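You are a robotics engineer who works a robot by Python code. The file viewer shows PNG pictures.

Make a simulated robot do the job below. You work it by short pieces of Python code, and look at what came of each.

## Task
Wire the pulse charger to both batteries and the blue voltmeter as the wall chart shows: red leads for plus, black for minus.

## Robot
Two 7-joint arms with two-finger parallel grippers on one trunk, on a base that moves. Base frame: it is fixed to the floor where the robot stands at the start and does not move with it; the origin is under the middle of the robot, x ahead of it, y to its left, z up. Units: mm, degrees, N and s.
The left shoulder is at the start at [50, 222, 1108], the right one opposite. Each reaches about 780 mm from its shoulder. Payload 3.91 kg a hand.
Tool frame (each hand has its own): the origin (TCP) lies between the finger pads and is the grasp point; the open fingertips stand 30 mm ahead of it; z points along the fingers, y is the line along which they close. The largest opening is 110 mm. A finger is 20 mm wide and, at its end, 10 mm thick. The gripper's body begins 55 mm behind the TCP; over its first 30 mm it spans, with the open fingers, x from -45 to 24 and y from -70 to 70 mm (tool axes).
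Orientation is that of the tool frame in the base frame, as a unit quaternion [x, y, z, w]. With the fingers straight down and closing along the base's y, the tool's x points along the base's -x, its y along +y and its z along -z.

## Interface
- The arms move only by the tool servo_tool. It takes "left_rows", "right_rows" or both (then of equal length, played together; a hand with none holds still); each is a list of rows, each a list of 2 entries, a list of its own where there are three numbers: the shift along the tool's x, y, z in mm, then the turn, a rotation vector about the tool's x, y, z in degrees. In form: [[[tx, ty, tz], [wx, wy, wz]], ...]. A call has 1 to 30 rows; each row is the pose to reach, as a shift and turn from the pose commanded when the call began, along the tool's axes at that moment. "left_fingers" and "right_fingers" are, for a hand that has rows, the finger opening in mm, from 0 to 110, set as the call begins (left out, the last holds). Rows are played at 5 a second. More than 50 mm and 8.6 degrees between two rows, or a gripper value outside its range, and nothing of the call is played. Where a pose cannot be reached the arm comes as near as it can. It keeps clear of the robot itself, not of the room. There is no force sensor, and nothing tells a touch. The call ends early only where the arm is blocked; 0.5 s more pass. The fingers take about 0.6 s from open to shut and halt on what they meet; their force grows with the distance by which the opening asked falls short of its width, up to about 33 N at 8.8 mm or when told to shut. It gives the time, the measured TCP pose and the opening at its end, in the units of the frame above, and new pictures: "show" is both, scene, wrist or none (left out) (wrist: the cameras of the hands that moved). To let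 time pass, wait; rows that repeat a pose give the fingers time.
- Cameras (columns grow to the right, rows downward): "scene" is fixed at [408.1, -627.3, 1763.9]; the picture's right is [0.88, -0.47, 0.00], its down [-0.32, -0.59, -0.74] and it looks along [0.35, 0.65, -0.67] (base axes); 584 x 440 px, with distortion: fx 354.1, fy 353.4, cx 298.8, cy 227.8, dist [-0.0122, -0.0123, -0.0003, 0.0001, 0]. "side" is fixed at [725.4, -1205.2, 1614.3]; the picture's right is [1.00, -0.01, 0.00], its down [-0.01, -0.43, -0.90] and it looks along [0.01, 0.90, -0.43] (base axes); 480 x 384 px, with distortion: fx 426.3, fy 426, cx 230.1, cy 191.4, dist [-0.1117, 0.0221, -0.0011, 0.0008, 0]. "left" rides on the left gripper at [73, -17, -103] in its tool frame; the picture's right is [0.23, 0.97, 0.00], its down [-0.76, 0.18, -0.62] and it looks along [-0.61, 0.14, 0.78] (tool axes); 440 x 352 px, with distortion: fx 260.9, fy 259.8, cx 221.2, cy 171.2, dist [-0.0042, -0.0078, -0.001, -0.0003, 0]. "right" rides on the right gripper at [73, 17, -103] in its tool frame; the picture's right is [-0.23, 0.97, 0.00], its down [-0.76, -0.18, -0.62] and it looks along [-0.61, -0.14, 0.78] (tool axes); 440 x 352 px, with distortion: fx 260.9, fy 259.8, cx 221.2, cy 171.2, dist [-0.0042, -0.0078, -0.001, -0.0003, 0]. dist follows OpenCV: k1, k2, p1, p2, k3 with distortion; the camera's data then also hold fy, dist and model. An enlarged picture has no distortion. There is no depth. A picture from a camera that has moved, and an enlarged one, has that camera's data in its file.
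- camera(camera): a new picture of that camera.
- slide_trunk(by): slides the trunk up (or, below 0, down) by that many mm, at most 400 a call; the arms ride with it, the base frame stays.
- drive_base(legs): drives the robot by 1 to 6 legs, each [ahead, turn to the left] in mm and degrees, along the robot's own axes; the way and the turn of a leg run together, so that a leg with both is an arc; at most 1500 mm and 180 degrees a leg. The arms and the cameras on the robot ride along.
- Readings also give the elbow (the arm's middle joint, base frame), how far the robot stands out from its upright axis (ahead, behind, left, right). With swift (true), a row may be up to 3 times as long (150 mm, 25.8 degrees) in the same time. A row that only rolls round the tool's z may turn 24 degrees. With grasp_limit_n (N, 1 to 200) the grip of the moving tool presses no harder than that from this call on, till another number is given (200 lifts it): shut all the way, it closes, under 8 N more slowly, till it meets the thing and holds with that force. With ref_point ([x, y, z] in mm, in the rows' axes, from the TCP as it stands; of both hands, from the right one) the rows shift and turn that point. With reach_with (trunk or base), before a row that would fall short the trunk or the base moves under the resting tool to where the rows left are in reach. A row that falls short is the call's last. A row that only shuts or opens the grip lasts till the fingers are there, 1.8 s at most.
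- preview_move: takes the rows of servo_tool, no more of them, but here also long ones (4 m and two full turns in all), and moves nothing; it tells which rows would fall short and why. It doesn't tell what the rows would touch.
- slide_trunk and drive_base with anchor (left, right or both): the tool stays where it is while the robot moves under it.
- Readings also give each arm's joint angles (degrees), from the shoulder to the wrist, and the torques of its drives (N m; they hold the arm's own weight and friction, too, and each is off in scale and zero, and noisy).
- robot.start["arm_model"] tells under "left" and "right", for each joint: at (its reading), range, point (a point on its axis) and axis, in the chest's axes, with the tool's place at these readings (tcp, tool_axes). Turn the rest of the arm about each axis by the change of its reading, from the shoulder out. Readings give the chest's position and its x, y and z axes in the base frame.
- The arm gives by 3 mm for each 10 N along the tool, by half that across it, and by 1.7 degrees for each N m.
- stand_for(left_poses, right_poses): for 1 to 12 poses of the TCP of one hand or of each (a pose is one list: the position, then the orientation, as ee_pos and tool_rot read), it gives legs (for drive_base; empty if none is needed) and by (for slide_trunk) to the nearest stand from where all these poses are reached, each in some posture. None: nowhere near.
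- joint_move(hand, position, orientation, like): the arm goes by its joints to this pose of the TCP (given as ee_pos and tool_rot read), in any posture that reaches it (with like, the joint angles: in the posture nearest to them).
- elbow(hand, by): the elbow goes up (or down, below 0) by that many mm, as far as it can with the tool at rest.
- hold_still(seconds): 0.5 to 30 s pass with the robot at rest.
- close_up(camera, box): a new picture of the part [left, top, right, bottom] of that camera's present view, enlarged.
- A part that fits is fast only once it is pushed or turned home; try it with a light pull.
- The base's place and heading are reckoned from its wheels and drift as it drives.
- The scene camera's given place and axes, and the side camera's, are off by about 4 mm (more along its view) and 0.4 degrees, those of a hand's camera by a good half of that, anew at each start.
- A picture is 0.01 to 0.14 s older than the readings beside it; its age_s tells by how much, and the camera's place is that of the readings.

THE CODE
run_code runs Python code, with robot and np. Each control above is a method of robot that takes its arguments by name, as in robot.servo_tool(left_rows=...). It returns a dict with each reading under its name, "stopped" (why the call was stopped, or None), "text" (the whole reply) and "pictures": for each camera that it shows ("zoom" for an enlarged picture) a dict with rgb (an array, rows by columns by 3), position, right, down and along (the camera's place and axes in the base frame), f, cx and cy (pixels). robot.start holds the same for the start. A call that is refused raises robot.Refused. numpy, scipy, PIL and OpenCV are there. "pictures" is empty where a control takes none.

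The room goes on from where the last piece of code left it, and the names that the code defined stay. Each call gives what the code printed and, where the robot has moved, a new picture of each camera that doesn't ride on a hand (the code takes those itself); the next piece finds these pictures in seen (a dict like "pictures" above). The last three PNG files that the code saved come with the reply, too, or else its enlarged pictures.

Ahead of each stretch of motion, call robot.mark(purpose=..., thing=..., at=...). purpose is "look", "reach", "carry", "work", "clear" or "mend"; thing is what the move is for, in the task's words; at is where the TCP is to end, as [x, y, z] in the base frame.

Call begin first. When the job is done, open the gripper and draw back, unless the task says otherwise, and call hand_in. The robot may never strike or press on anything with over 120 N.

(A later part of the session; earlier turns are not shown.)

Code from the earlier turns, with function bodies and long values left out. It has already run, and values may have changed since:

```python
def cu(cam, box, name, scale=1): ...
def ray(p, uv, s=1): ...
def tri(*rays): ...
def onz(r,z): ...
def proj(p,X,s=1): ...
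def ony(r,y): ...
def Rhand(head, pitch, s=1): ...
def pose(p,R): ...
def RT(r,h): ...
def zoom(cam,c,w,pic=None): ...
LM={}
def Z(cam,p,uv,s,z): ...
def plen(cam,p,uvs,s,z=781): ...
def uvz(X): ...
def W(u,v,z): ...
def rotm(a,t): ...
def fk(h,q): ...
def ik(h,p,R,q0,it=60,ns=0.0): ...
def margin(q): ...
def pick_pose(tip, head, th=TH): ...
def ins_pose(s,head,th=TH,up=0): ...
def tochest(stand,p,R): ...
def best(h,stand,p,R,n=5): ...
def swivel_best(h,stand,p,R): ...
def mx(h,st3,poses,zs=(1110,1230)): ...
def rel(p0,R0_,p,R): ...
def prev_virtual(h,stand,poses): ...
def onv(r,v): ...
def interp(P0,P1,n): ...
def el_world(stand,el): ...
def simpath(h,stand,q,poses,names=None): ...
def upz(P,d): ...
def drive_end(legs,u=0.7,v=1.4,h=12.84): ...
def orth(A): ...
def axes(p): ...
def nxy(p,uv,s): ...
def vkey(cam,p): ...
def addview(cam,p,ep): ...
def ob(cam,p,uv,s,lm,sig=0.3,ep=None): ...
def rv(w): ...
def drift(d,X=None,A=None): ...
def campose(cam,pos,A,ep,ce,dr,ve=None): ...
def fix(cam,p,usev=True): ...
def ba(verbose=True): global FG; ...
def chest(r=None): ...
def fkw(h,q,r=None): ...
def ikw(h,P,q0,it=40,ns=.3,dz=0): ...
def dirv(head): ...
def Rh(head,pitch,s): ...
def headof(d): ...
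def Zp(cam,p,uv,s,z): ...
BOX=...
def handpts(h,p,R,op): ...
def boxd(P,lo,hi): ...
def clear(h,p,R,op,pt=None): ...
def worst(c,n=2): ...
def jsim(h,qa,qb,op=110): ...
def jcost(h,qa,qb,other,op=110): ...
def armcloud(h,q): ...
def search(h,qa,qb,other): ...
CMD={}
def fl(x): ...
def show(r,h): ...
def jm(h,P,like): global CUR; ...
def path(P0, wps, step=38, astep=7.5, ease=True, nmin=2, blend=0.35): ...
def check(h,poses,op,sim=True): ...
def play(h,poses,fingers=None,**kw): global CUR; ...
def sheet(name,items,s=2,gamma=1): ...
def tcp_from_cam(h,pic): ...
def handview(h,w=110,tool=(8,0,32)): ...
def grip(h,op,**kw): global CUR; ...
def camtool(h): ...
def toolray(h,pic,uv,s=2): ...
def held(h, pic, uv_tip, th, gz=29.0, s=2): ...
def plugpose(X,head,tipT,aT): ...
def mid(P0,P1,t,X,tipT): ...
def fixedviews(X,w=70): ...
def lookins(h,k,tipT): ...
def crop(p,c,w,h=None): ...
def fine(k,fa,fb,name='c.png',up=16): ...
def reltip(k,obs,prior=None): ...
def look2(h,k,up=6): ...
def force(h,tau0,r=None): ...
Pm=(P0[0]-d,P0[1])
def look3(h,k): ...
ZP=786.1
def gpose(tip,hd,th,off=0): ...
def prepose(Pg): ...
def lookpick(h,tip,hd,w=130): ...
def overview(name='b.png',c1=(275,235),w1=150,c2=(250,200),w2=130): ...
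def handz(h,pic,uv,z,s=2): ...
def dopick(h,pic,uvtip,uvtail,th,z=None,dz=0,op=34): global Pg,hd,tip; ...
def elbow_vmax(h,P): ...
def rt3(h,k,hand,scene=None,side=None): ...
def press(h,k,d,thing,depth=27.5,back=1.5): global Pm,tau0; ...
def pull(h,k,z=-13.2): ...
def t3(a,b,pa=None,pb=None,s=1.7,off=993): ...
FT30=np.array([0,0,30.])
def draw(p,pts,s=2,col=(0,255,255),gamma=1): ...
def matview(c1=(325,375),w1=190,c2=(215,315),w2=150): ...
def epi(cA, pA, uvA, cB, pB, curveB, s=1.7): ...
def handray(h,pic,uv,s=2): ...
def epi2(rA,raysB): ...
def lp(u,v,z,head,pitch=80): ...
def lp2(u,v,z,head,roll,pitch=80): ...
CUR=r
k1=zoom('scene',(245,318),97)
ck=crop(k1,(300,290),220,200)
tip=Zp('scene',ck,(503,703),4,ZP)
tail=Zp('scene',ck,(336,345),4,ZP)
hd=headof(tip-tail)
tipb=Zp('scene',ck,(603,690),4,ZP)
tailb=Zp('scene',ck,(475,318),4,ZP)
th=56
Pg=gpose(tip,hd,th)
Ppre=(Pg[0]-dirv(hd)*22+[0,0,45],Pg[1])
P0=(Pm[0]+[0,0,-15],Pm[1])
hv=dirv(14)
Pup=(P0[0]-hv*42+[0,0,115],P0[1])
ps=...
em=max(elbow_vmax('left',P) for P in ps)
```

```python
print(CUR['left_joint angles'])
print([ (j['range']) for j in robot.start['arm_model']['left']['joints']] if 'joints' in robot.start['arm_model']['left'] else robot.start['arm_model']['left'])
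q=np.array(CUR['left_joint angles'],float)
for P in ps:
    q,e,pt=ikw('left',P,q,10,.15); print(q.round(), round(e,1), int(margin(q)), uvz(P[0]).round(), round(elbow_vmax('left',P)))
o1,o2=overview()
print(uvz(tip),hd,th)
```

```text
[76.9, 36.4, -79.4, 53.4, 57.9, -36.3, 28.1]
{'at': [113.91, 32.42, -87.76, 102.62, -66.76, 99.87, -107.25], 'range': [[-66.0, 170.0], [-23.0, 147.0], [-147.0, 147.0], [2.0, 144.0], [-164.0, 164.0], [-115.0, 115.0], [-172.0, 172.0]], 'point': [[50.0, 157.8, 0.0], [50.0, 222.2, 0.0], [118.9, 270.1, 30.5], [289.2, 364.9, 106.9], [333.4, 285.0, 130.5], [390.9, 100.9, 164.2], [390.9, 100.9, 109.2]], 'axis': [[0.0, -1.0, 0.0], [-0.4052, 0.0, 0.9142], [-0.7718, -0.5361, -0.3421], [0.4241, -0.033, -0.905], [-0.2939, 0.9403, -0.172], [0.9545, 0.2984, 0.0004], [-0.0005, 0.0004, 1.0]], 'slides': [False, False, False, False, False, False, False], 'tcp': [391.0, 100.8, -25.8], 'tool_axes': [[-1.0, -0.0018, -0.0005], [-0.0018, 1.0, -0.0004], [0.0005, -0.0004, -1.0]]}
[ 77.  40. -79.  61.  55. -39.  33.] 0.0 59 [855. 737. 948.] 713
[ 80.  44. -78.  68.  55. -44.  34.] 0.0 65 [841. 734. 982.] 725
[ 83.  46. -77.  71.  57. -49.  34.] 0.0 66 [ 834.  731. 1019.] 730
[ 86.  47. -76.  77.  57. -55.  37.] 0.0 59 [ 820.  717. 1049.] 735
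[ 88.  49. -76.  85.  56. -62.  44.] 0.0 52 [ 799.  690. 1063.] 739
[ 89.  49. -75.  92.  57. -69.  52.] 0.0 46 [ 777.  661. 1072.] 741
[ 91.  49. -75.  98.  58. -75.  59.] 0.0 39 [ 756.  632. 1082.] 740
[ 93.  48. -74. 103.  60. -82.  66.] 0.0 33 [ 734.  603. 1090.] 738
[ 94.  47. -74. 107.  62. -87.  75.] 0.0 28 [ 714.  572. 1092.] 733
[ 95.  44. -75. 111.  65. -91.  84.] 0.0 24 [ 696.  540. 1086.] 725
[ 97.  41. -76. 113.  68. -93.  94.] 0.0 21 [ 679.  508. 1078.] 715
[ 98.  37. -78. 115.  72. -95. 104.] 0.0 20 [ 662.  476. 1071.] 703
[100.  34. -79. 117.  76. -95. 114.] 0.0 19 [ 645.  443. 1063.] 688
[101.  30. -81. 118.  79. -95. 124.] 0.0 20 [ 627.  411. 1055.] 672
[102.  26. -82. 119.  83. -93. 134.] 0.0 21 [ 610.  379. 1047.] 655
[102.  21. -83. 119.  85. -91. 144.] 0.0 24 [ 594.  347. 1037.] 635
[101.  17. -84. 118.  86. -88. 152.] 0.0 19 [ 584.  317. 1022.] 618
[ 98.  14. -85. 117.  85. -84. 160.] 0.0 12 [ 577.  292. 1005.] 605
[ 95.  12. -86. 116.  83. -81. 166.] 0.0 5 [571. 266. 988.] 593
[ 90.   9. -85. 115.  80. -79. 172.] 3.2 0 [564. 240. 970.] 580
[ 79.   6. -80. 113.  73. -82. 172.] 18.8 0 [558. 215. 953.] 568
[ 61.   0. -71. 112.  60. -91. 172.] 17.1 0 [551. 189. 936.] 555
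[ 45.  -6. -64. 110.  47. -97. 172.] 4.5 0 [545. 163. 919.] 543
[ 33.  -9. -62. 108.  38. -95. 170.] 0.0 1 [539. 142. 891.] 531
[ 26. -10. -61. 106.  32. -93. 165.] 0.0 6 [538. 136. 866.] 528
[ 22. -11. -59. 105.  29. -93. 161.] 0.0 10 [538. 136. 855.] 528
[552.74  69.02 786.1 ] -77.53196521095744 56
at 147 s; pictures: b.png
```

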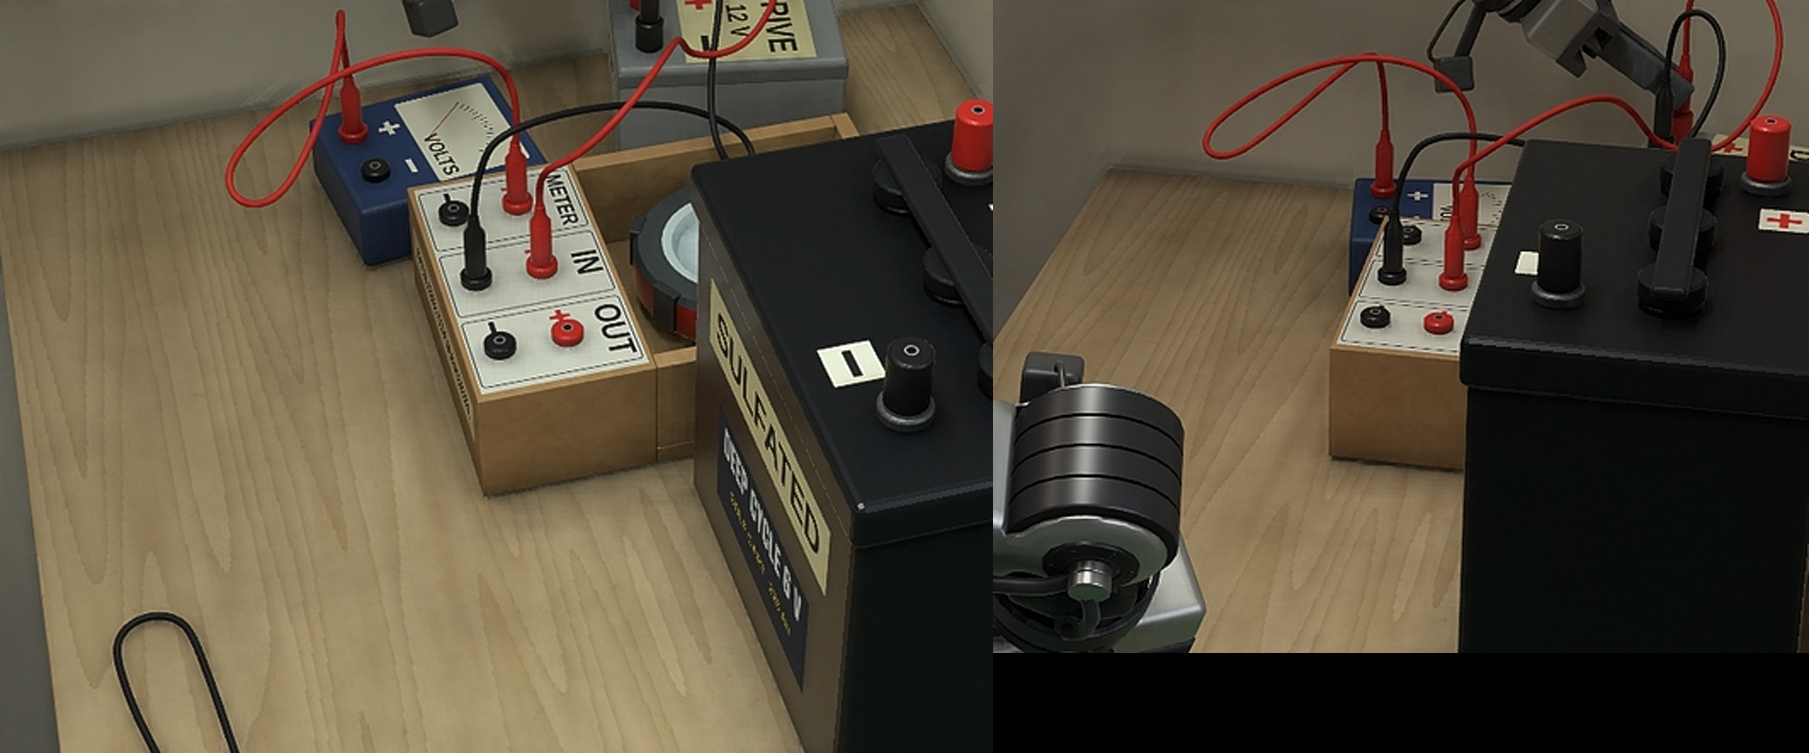

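```python
P0=(Pm[0]+[0,0,-15],Pm[1])
robot.mark(purpose='clear',thing='red lead, DRIVE battery plus',at=fl(ps[2][0]))
play('left',[P0,P0],26)
ok=play('left',ps[:4])
robot.mark(purpose='reach',thing='black lead for the voltmeter',at=fl(Ppre[0]))
if ok and check('left',ps[4:],22,sim=False):
    ok=play('left',ps[4:],22)
print(CUR['left_joint angles'])
a1=lookpick('left',tip,hd)
o1,o2=overview()
```

```text
left t=147.4 stop=None uvz=[868.  740.5 935.6] open=26.2 q=[77, 36, -79, 53, 58, -36, 28] el=[ 432.  698. 1073.] chestz=1126.5 err=[-1.5 -0.2  1.1] rerr=[0.27 0.19 0.02]
["left joints allow a turn about the tool's z of: [210.0, -240.0]"]
left t=148.7 stop=None uvz=[ 818.2  719.8 1048.1] open=26.2 q=[85, 48, -75, 76, 57, -55, 36] el=[ 392.  732. 1118.] chestz=1131.6 err=[-1.4  2.6 -1. ] rerr=[-0.02  0.11 -0.03]
["left joints allow a turn about the tool's z of: [220.0, -220.0]"]
n 22 clear [('table', 45), ('wall', 83), ('drv', 139), ('bat', 141)] margin 999 e 0 q [85.0, 48.0, -75.0, 76.0, 57.0, -55.0, 36.0] | every row is in reach
left t=153.4 stop=None uvz=[536.7 136.8 853.6] open=22.4 q=[27, -8, -63, 105, 34, -90, 166] el=[386. 457. 872.] chestz=1129.1 err=[-1.2  0.7 -1.5] rerr=[ 0.01  0.09 -0.16]
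["left joints allow a turn about the tool's z of: [360.0, 0.0]"]
[26.8, -8.0, -63.2, 105.3, 33.5, -89.6, 166.1]
at 153 s; pictures: scene, side, a.png, b.png
```

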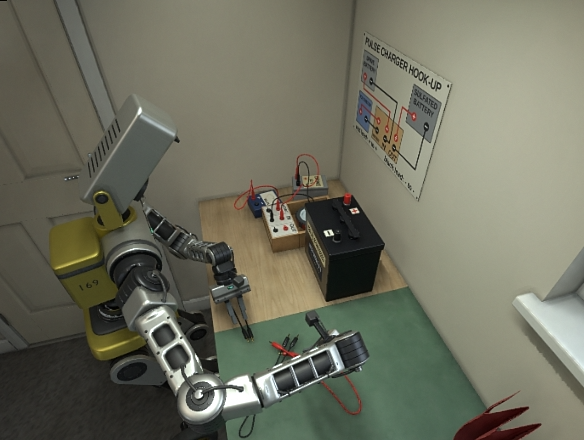

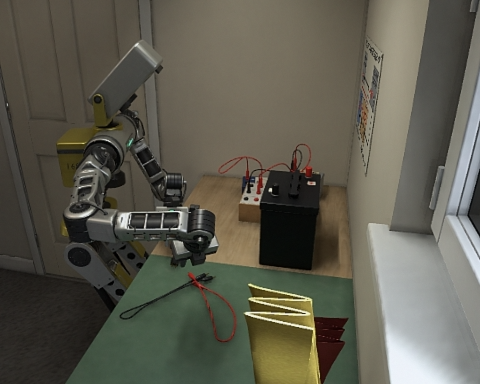

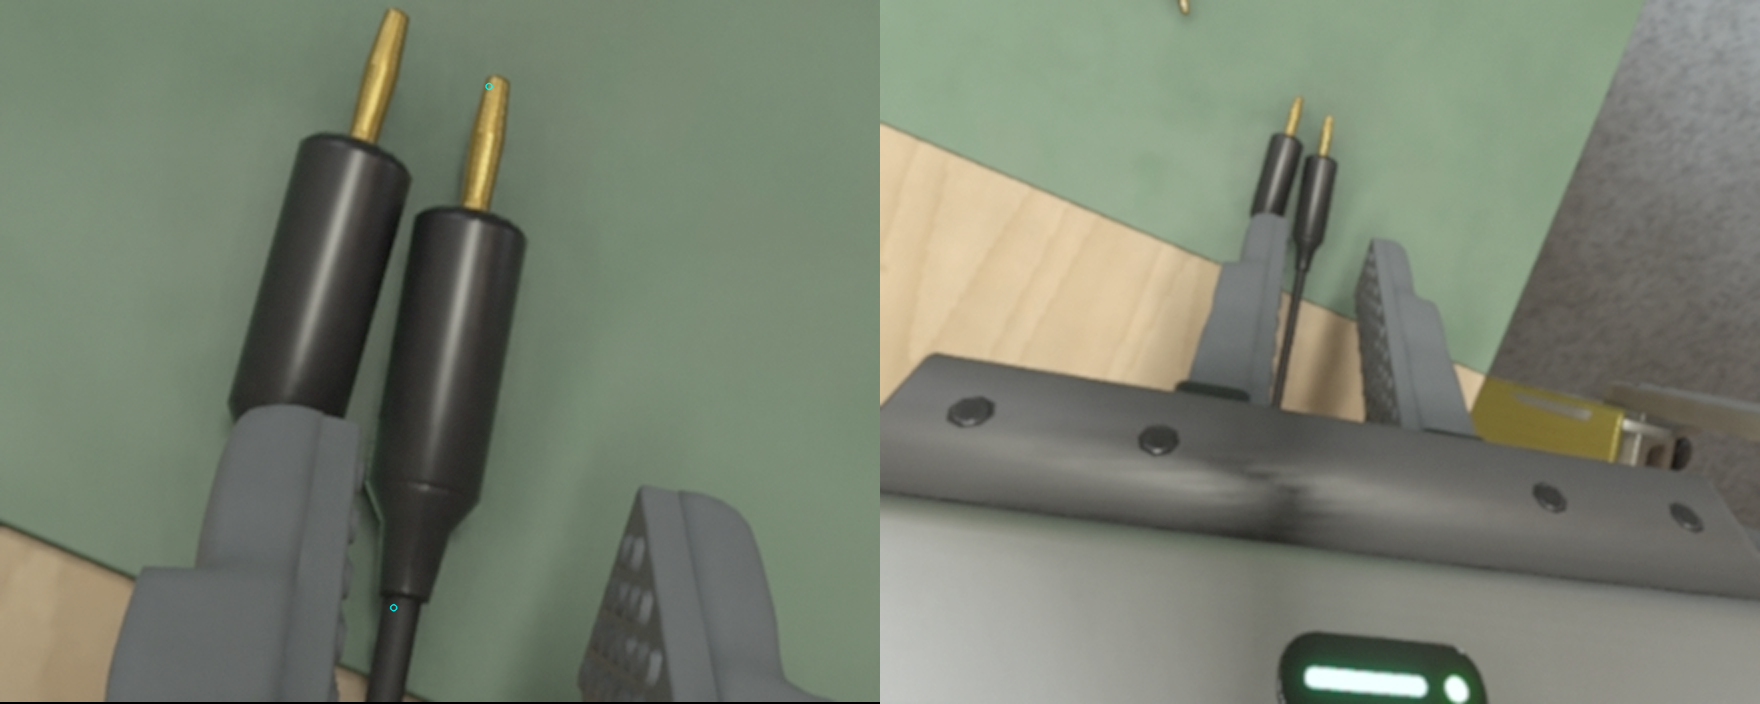

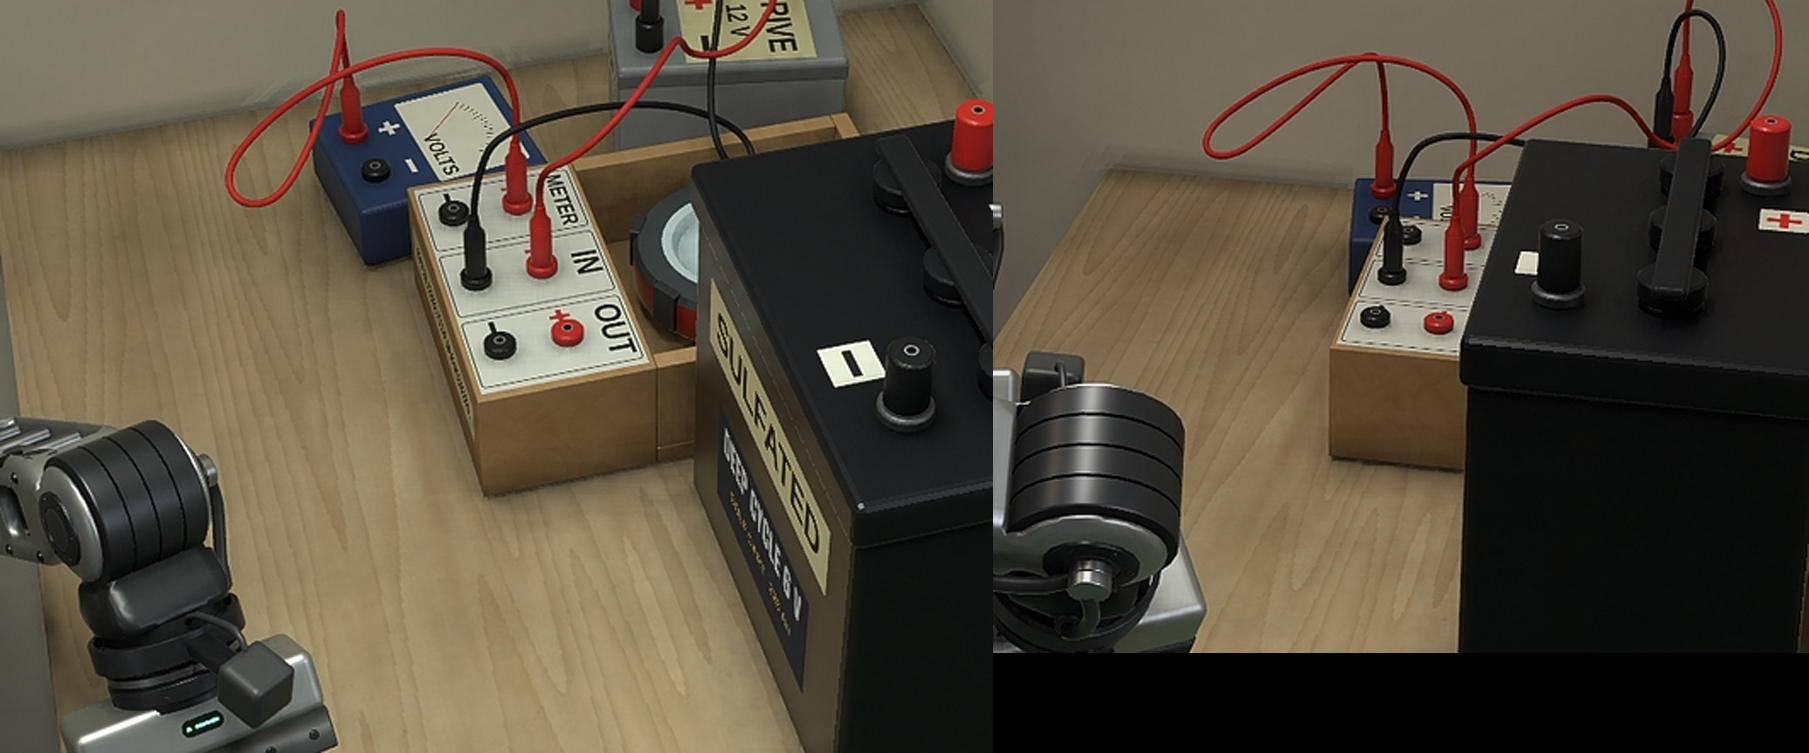

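```python
A=handz('left',a1,(498,76),ZP); At=handz('left',a1,(405,600),ZP); Ac=handz('left',a1,(385,700),ZP-3)
B=handz('left',a1,(398,10),ZP); Bf=handz('left',a1,(357,160),ZP); Be=handz('left',a1,(288,408),ZP)
for n,X in zip('A At Ac B Bf Be'.split(),(A,At,Ac,B,Bf,Be)): print(n,uvz(X))
hdA=headof(A-At); hdB=headof(B-Be); print(hdA,hdB,np.linalg.norm(A-At))
Bt=B-dirv(hdB)*57.5
n=dirv(hdA+90); a=dirv(hdA)
for nm,X in (('B',B),('Bf',Bf),('Be',Be),('Bt',Bt),('Ac',Ac)): print(nm,'along',round((X-A)@a,1),'lat',round((X-A)@n,1))
z1=zoom('scene',proj(fix('scene',seen['scene']),At),60); sheet('b.png',[('scene',z1,[A,At,B,Bt])],s=2,gamma=.7)
```

```text
A [555.98  66.09 786.1 ]
At [542.9 122.6 786.1]
Ac [540.35 133.69 783.1 ]
B [568.61  64.52 786.1 ]
Bf [566.45  80.96 786.1 ]
Be [562.95 108.55 786.1 ]
-76.96478268033667 -82.66858483357343 58.00805599871634
B along 4.4 lat 12.0
Bf along -12.1 lat 13.6
Be along -39.8 lat 16.4
Bt along -52.8 lat 17.7
Ac along -69.4 lat 0.0
at 153 s; pictures: b.png
```

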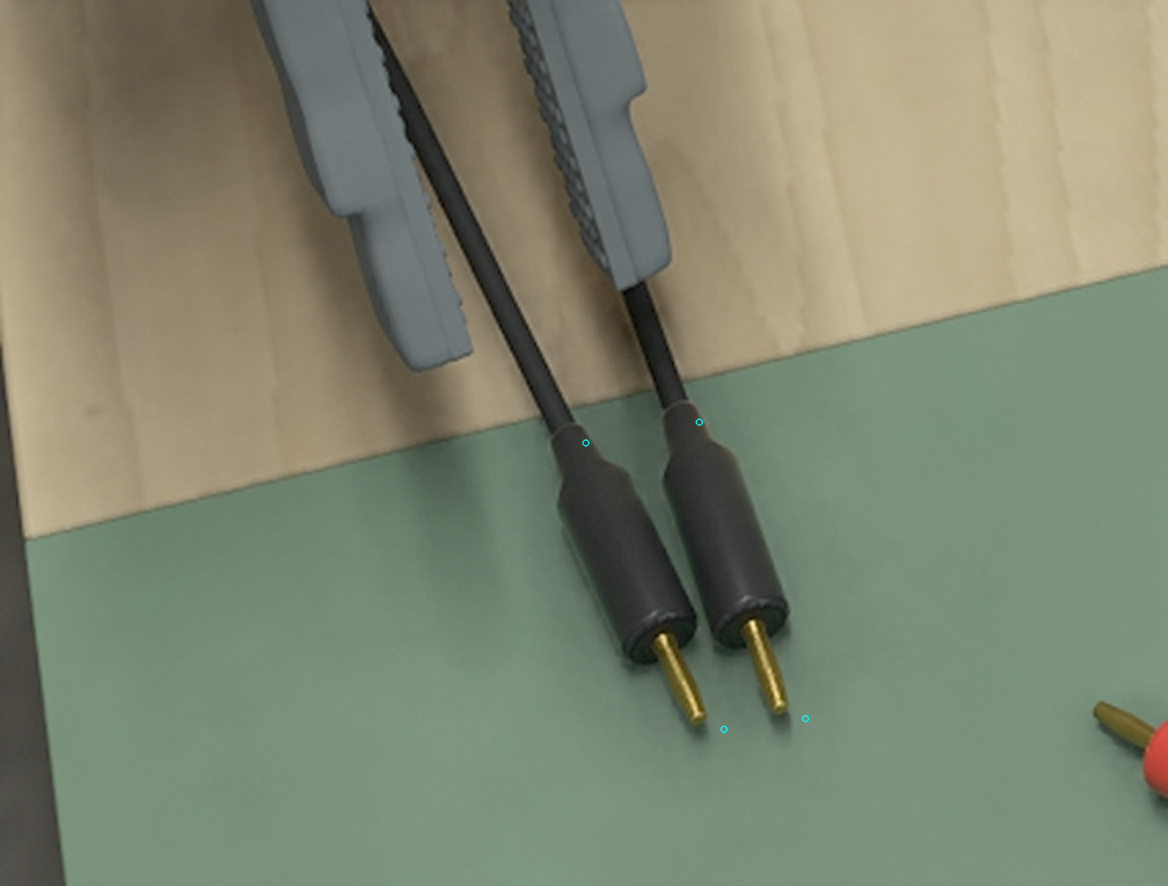

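```python
tip,hd=A.copy(),hdA
Pg=upz(gpose(tip,hd,th),-.5)
sh=lambda al,la,z:(Pg[0]+a*al+n*la+[0,0,z],Pg[1])
robot.mark(purpose='reach',thing='black lead for the voltmeter',at=fl(Pg[0]))
ps=path(CMD['left'],[sh(-25,-6.5,16),sh(-25,-6.5,1)],step=18)
if check('left',ps,22): play('left',ps)
z=handview('left',150); z1=zoom('scene',proj(fix('scene',seen['scene']),At),60); sheet('a.png',[('left',z,[]),('scene',z1,[])],s=1.7,gamma=.7)
```

```text
n 4 clear [('table', 1), ('bat', 219), ('chg', 226), ('S-', 248)] margin 10 e 0.0 q [12.0, -12.0, -56.0, 102.0, 21.0, -88.0, 152.0] | every row is in reach
left t=154.5 stop=None uvz=[530.2 134.5 810. ] open=22.3 q=[23, -6, -65, 102, 30, -83, 164] el=[364. 465. 858.] chestz=1129.1 err=[-3.3 -0.  -0.6] rerr=[-0.05 -0.02  0.32]
["left joints allow a turn about the tool's z of: [360.0, 0.0]"]
at 155 s; pictures: scene, side, a.png
```

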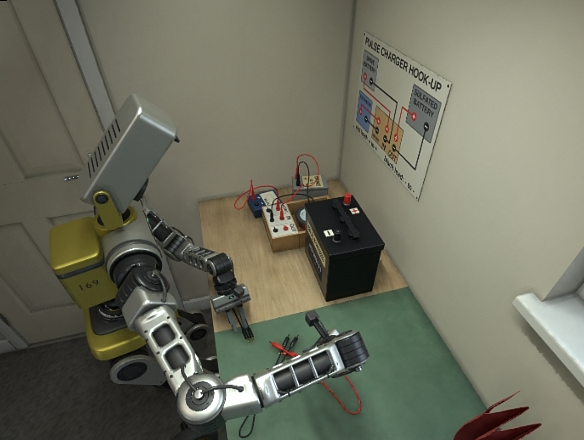

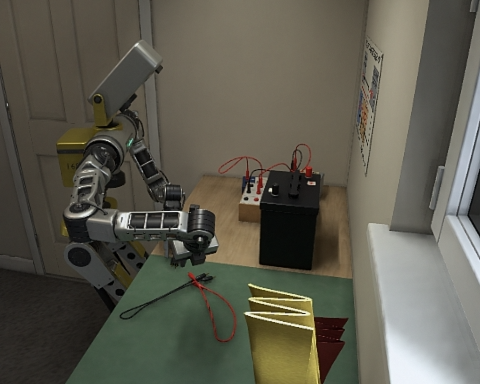

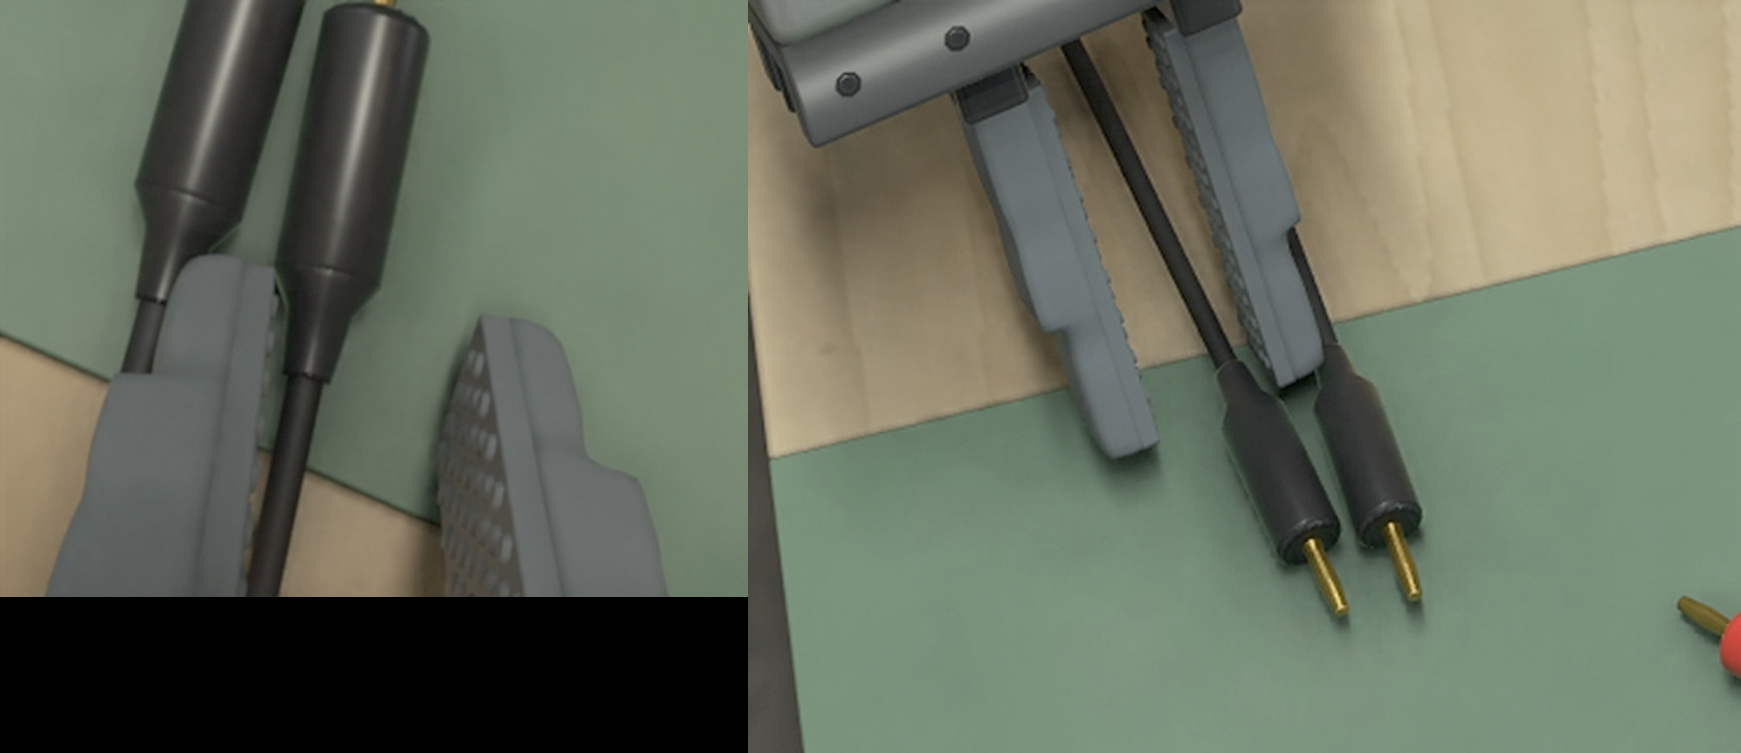

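```python
play('left',[sh(-23,-3,1),sh(-20,0,1),sh(-17,1,1)],46)
z=handview('left',170); z1=zoom('scene',proj(fix('scene',seen['scene']),At),60); sheet('a.png',[('left',z,[]),('scene',z1,[])],s=2,gamma=.7)
```

```text
left t=155.4 stop=None uvz=[540.5 129.6 809.7] open=46.5 q=[24, -7, -65, 99, 31, -82, 163] el=[369. 456. 866.] chestz=1129.1 err=[-2.1  1.2 -0.9] rerr=[-0.05 -0.02  0.32]
["left joints allow a turn about the tool's z of: [360.0, 0.0]"]
at 156 s; pictures: scene, side
```

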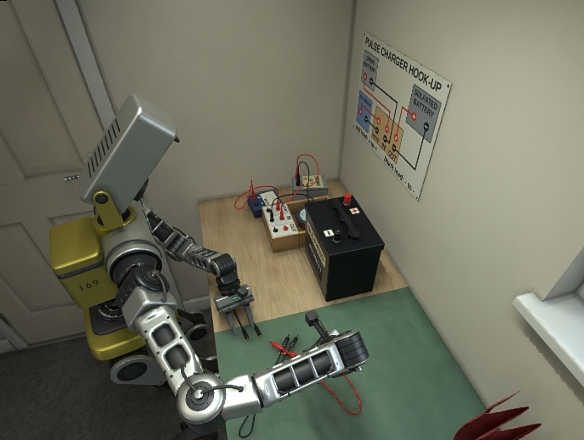

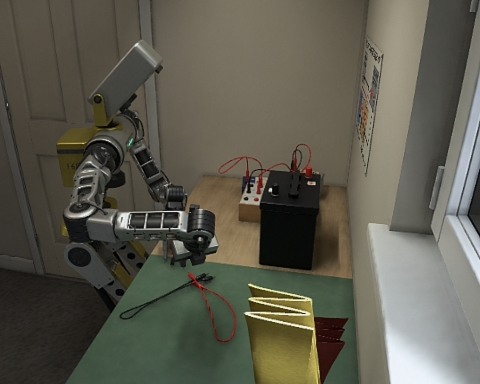

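```python
z=handview('left',170); z1=zoom('scene',proj(fix('scene',seen['scene']),At),60); sheet('c.png',[('left',z,[]),('scene',z1,[])],s=1.7,gamma=.7)
```

```text
at 156 s; pictures: c.png
```

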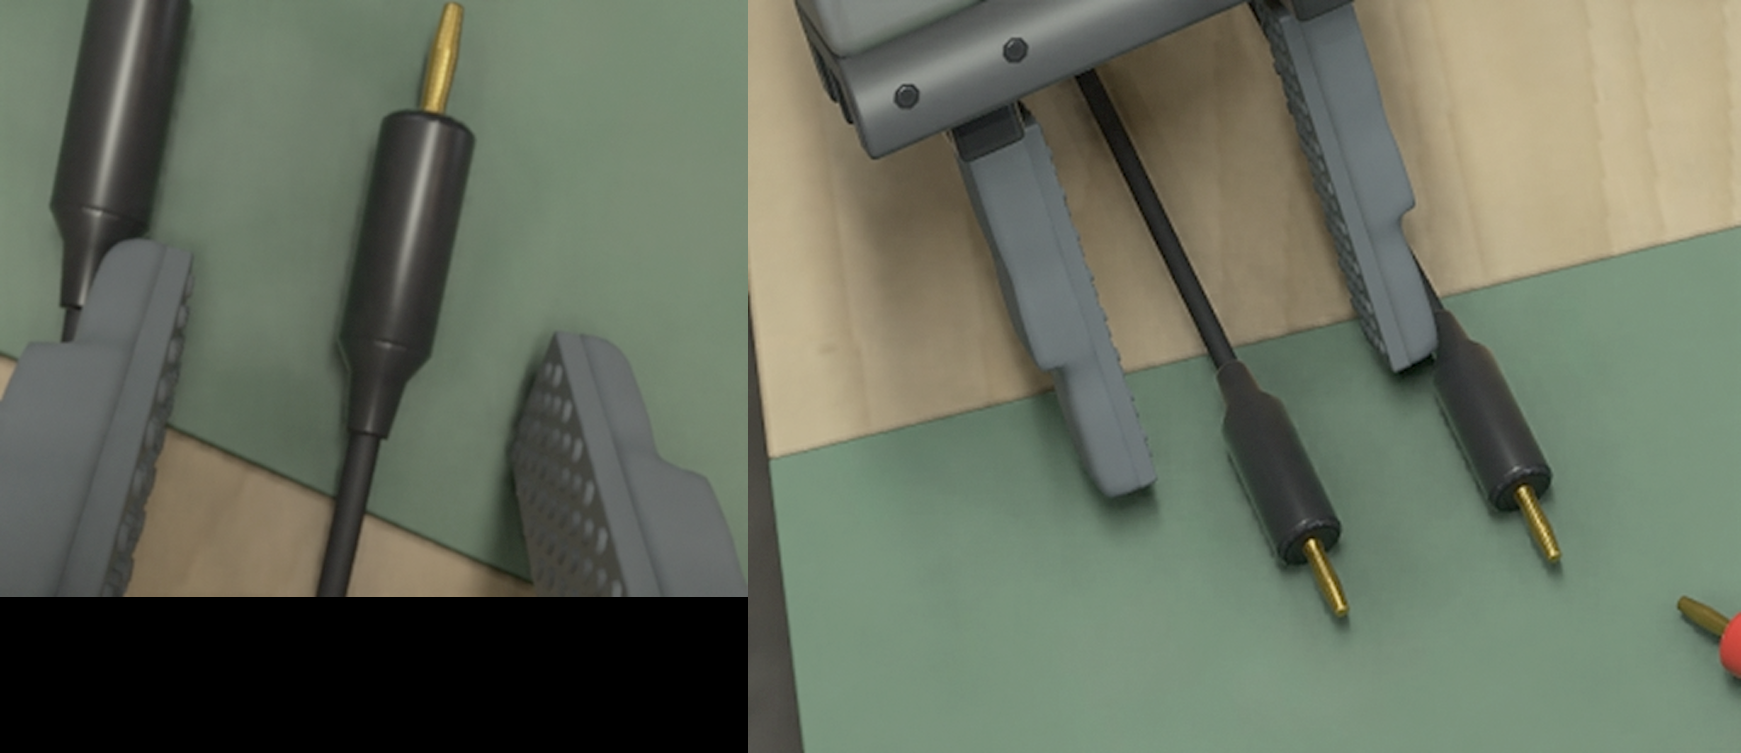

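```python
tip=handz('left',z,(454,3),ZP,1.7); tail=handz('left',z,(368,435),ZP,1.7); print(uvz(tip),headof(tip-tail),np.linalg.norm(tip-tail))
hd=headof(tip-tail); Pg=upz(gpose(tip,hd,th),-.2); print(uvz(Pg[0]-CMD['left'][0]))
P0=CMD['left']
ps=[(P0[0]+(Pg[0]-P0[0])*t,P0[1] if t<.5 else Pg[1]) for t in (.15,.5,.85,1)]
if abs(hd-hdA)<3 and check('left',ps,24) and play('left',ps,24):
    grip('left',0); a3=handview('left',120); sheet('a.png',[('left',a3,[])],gamma=.7)
```

```text
[553.94  65.06 786.1 ] -77.40075518478386 57.63423194162252
[  1.16 -17.74  -0.7 ]
n 4 clear [('table', 0), ('bat', 211), ('chg', 229), ('S-', 242)] margin 7 e 0.0 q [15.0, -15.0, -58.0, 95.0, 21.0, -86.0, 153.0] | every row is in reach
left t=156.8 stop=None uvz=[542.  111.5 810.8] open=24.4 q=[26, -10, -67, 96, 31, -81, 164] el=[380. 450. 872.] chestz=1129.3 err=[-1.8  0.9  0.9] rerr=[0.3  0.07 0.24]
["left joints allow a turn about the tool's z of: [360.0, 0.0]"]
left t=157.3 stop=None uvz=[541.8 111.5 810.8] open=11.2 q=[26, -10, -67, 96, 31, -81, 164] el=[380. 450. 872.] chestz=1129.3 err=[-2.   0.8  0.9] rerr=[-0.04 -0.06  0.09]
["left joints allow a turn about the tool's z of: [360.0, 0.0]"]
at 157 s; pictures: scene, side, a.png
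```

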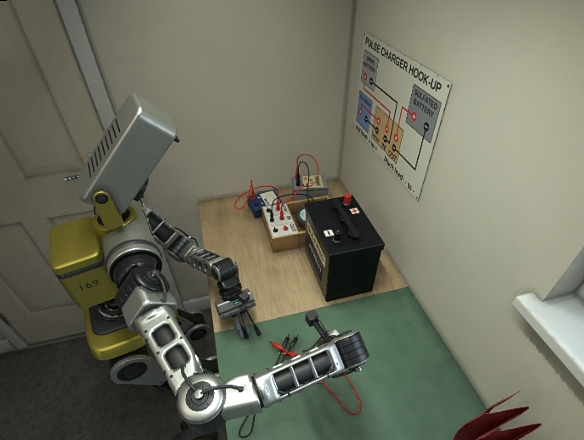

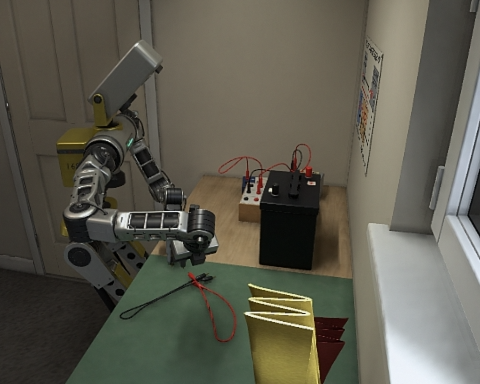

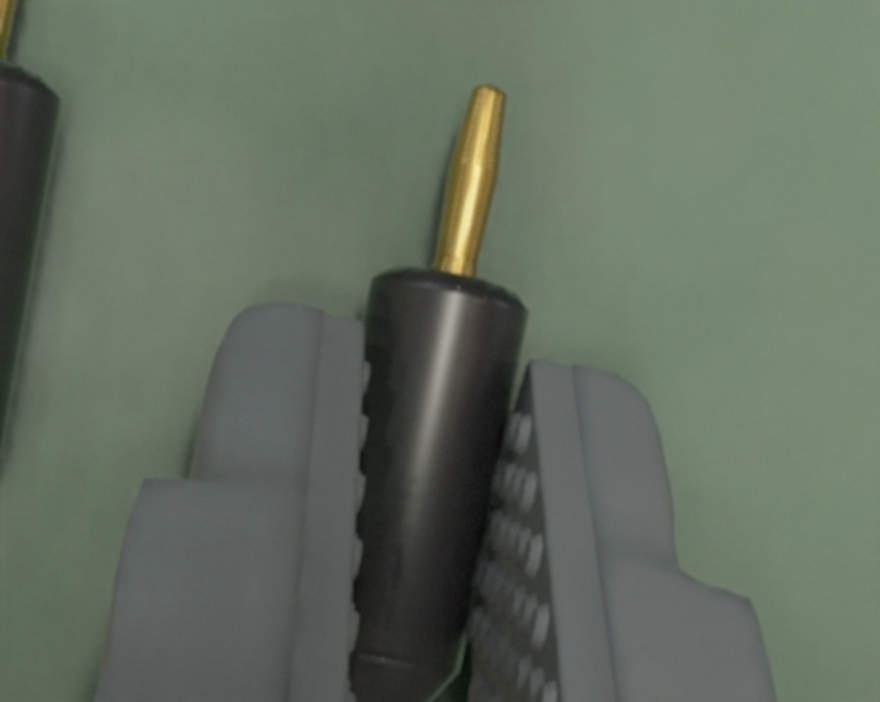

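```python
tipT,aT=held('left',a3,(490,86),th); print(tipT,aT)
o1,o2=overview('b.png',(255,202),60,(243,175),62)
print(BOX)
```

```text
[24.3   0.03 45.39] [0.83 0.   0.56]
{'bat': ([822, 135, 0], [1015, 405, 1045]), 'S-': ([850, 180, 0], [880, 212, 1062]), 'chg': ([700, 420, 0], [980, 620, 870]), 'volt': ([665, 640, 0], [800, 745, 838]), 'drv': ([860, 665, 0], [1030, 770, 903]), 'table': ([452, -900, 0], [1200, 830, 779]), 'wall': ([-900, 835, 0], [1300, 2000, 3000]), 'back': ([1120, -900, 0], [2000, 900, 3000])}
at 157 s; pictures: b.png
```

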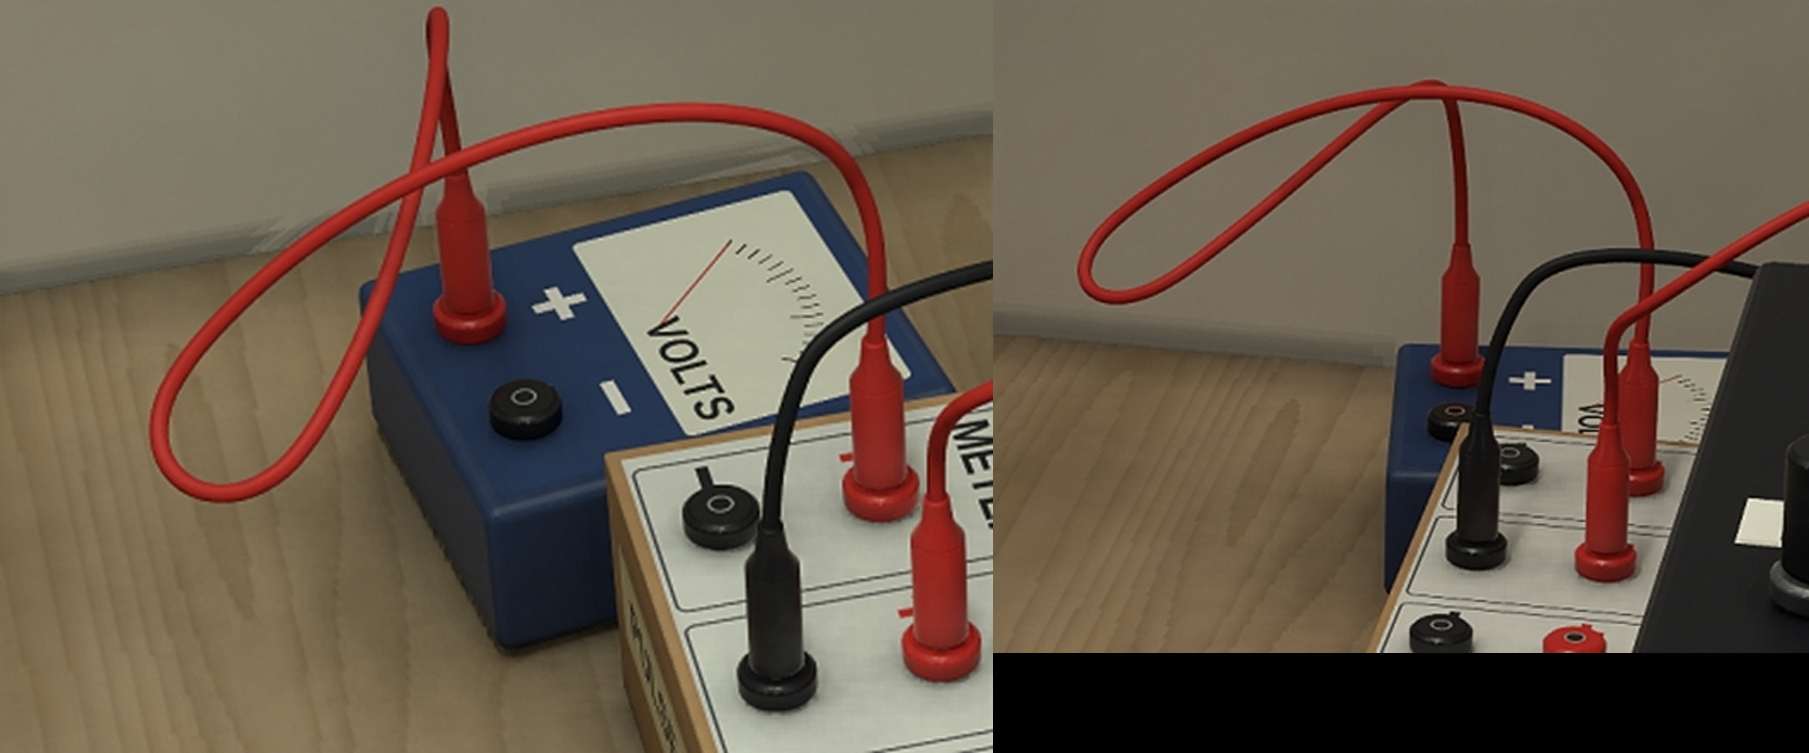

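```python
from scipy.optimize import least_squares
def dens(pl,n=400):
    from scipy.interpolate import splprep,splev
    pl=np.array(pl,float); tck,u=splprep(pl.T,s=0,k=2); return np.array(splev(np.linspace(0,1,n),tck)).T
def fitcable(sc,sd,E0,E1,pa,pb,s=1.7,off=993,N=34,L=None,init=None):
    A_=dens(sc)/s; B_=(dens(sd)-[off,0])/s; fa=fix('scene',pa); fb=fix('side',pb)
    def res(x):
        X=np.vstack([E0,x[:-1].reshape(-1,3),E1]); l=x[-1]
        r=[]
        for f,C in ((fa,A_),(fb,B_)):
            uv=np.array([proj(f,p) for p in X]); d=np.linalg.norm(uv[:,None]-C[None],axis=2); r+=list(d.min(1)*.3)
        r+=list((np.linalg.norm(np.diff(X,axis=0),axis=1)-l)*1.5); r+=list(np.diff(X,2,axis=0).ravel()*.3)
        if L: r.append((l*N-L)*.1)
        return np.array(r)
    x0=np.r_[init[1:-1].ravel(),np.linalg.norm(np.diff(init,axis=0),axis=1).mean()]
    s_=least_squares(res,x0,max_nfev=40); X=np.vstack([E0,s_.x[:-1].reshape(-1,3),E1]); print('cost',s_.cost,'len',s_.x[-1]*N); return X
def resamp(P,N):
    P=np.array(P,float); c=np.r_[0,np.cumsum(np.linalg.norm(np.diff(P,axis=0),axis=1))]; t=np.linspace(0,c[-1],N+1); return np.array([np.interp(t,c,P[:,j]) for j in range(P.shape[1])]).T
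sc=[(457,178),(449,120),(440,60),(437,15),(436,70),(425,150),(405,230),(380,300),(345,385),(300,455),(260,485),(220,493),(180,478),(160,435),(175,375),(230,305),(300,245),(400,187),(500,147),(600,120),(700,112),(780,123),(840,160),(870,220),(877,290),(875,342)]
sd=[(1462,245),(1459,170),(1450,110),(1432,85),(1400,102),(1350,142),(1300,185),(1250,226),(1200,264),(1160,290),(1120,297),(1090,285),(1085,262),(1100,232),(1150,190),(1200,160),(1280,122),(1350,101),(1430,92),(1500,101),(1570,128),(1620,170),(1643,230),(1645,290),(1640,342)]
E0=LM['V+']+[0,0,42.5];E1=LM['M+']+[0,0,42.5]
init=resamp([E0,W(684,712,930),W(678,680,953),W(640,610,935),W(600,560,915),W(600,530,930),W(660,545,975),W(730,565,985),W(762,578,955),E1],34)
RL=fitcable(sc,sd,E0,E1,o1,o2,init=init)
print(np.array([uvz(p) for p in RL]).round().astype(int).tolist())
sheet('b.png',[('scene',o1,list(RL)),('side',o2,list(RL))],s=1.7)
```

```text
cost 68.31797351660786 len 542.4603995969684
[[685, 719, 881], [685, 715, 897], [684, 711, 912], [684, 705, 927], [682, 696, 941], [681, 683, 950], [679, 668, 955], [675, 652, 953], [667, 640, 946], [655, 635, 937], [642, 636, 927], [630, 637, 917], [617, 634, 908], [605, 625, 901], [598, 612, 899], [595, 596, 903], [595, 581, 909], [598, 567, 915], [607, 555, 920], [621, 551, 927], [633, 556, 935], [642, 567, 942], [650, 579, 949], [660, 589, 958], [671, 592, 968], [684, 590, 978], [698, 585, 985], [712, 580, 988], [728, 577, 987], [743, 577, 982], [755, 577, 972], [763, 578, 959], [766, 580, 943], [767, 581, 927], [766, 582, 911]]
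at 157 s; pictures: b.png
```

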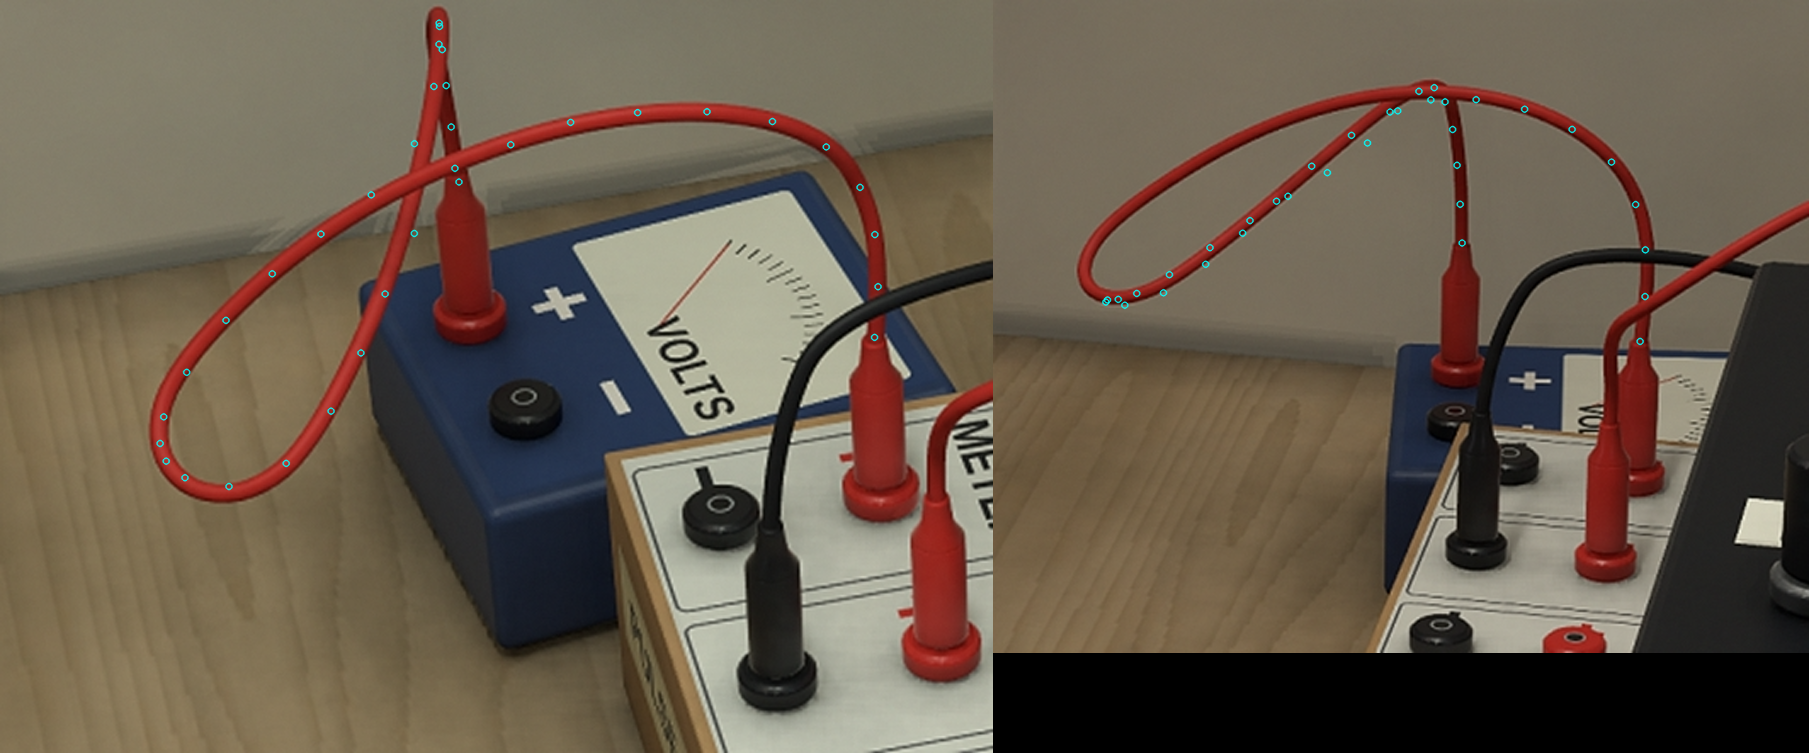

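```python
def dtwcable(sc,sd,pa,pb,s=1.7,off=993,n=120):
    A_=resamp(dens(sc),n);B_=resamp(dens(sd),n)-[off,0]; fa=fix('scene',pa); fb=fix('side',pb)
    ra=[ray(fa,p,s) for p in A_]; rb=[ray(fb,p,s) for p in B_]
    da=np.array([r[1] for r in ra]);db=np.array([r[1] for r in rb]); b=rb[0][0]-ra[0][0]
    nn=np.cross(da[:,None],db[None]); C=np.abs(nn@b)/np.linalg.norm(nn,axis=2)
    D=np.full((n+2,n+2),1e9);D[0,0]=0
    for i in range(n+1):
        for j in range(n+1): D[i+1,j+1]=C[i,j]+min(D[i,j],D[i,j+1]+1,D[i+1,j]+1)
    i=j=n;pr=[]
    while i>=0 and j>=0:
        pr.append((i,j)); k=np.argmin([D[i,j],D[i,j+1]+1,D[i+1,j]+1]); i-=k!=2; j-=k!=1
    X=np.array([tri(ra[i],rb[j])[0] for i,j in pr[::-1]])
    from scipy.ndimage import gaussian_filter1d
    return gaussian_filter1d(X,4,axis=0,mode='nearest')
X=dtwcable(sc,sd,o1,o2); X[0]=E0;X[-1]=E1
RL=fitcable(sc,sd,E0,E1,o1,o2,init=resamp(X,34))
print(np.array([uvz(p) for p in RL]).round().astype(int).tolist())
sheet('b.png',[('scene',o1,list(RL)),('side',o2,list(RL))],s=1.7)
def hand_sd(h,P,X,op=12):
    # signed distance of points to hand boxes
    T=(np.atleast_2d(X)-P[0])@P[1]; sg=-1 if h=='left' else 1; o=op/2
    B={'fing':([-10,-o-12,-55],[10,o+12,30]),'body':([-26,-70,-100],[26,70,-55]),'mot':([-46,-30,-115],[26,30,-62]),'cam':([63,20*sg-20,-140],[107,20*sg+20,-96]),'brk':([20,20*sg-12,-160],[90,20*sg+12,-118]),'wr':([-45,-45,-240],[45,45,-100])}
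    out={}
    for k,(lo,hi) in B.items():
        q=np.maximum(np.array(lo)-T,T-np.array(hi)); d=np.linalg.norm(np.maximum(q,0),axis=1)+np.minimum(q.max(1),0); out[k]=int(d.min())
    return out
for hh in (-10,0,10,20,30,40,50,60,70):
    P=plugpose(LM['V-']+[0,0,-15],hh,tipT,aT); print(hh,round(elbow_vmax('left',P)),hand_sd('left',P,RL),worst(clear('left',P[0],P[1],12),3))
```

```text
cost 38.57576946914842 len 525.1511269668082
[[685, 719, 881], [685, 715, 896], [684, 711, 911], [684, 705, 926], [683, 695, 938], [681, 683, 948], [678, 669, 953], [676, 654, 955], [672, 639, 956], [668, 624, 955], [663, 609, 953], [657, 595, 951], [650, 581, 947], [643, 569, 943], [634, 557, 937], [623, 548, 930], [609, 545, 926], [596, 552, 929], [596, 565, 937], [605, 574, 946], [617, 579, 954], [630, 582, 962], [643, 582, 970], [657, 580, 977], [671, 578, 983], [685, 576, 988], [700, 575, 991], [716, 575, 991], [731, 575, 988], [745, 577, 981], [756, 580, 971], [763, 581, 957], [767, 581, 942], [767, 581, 927], [766, 582, 911]]
-10 778 {'fing': 25, 'body': 41, 'mot': 37, 'cam': 124, 'brk': 107, 'wr': 66} [('volt', 6), ('chg', 37), ('table', 65)]
0 777 {'fing': 28, 'body': 29, 'mot': 33, 'cam': 105, 'brk': 86, 'wr': 50} [('volt', 6), ('chg', 38), ('table', 65)]
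10 774 {'fing': 30, 'body': 12, 'mot': 26, 'cam': 86, 'brk': 64, 'wr': 35} [('volt', 6), ('chg', 34), ('table', 65)]
20 769 {'fing': 31, 'body': 12, 'mot': 18, 'cam': 66, 'brk': 42, 'wr': 18} [('volt', 6), ('chg', 31), ('table', 65)]
30 760 {'fing': 32, 'body': 0, 'mot': 12, 'cam': 48, 'brk': 19, 'wr': -1} [('volt', 6), ('chg', 28), ('table', 65)]
40 748 {'fing': 33, 'body': 0, 'mot': 1, 'cam': 40, 'brk': 0, 'wr': -24} [('volt', 6), ('chg', 23), ('table', 65)]
50 732 {'fing': 34, 'body': 4, 'mot': -5, 'cam': 38, 'brk': -4, 'wr': -33} [('volt', 6), ('chg', 12), ('table', 65)]
60 715 {'fing': 36, 'body': 6, 'mot': -13, 'cam': 38, 'brk': 5, 'wr': -28} [('volt', 6), ('chg', 8), ('table', 65)]
70 696 {'fing': 38, 'body': 6, 'mot': -13, 'cam': 51, 'brk': 27, 'wr': -25} [('volt', 6), ('chg', 8), ('table', 65)]
at 157 s; pictures: b.png
```

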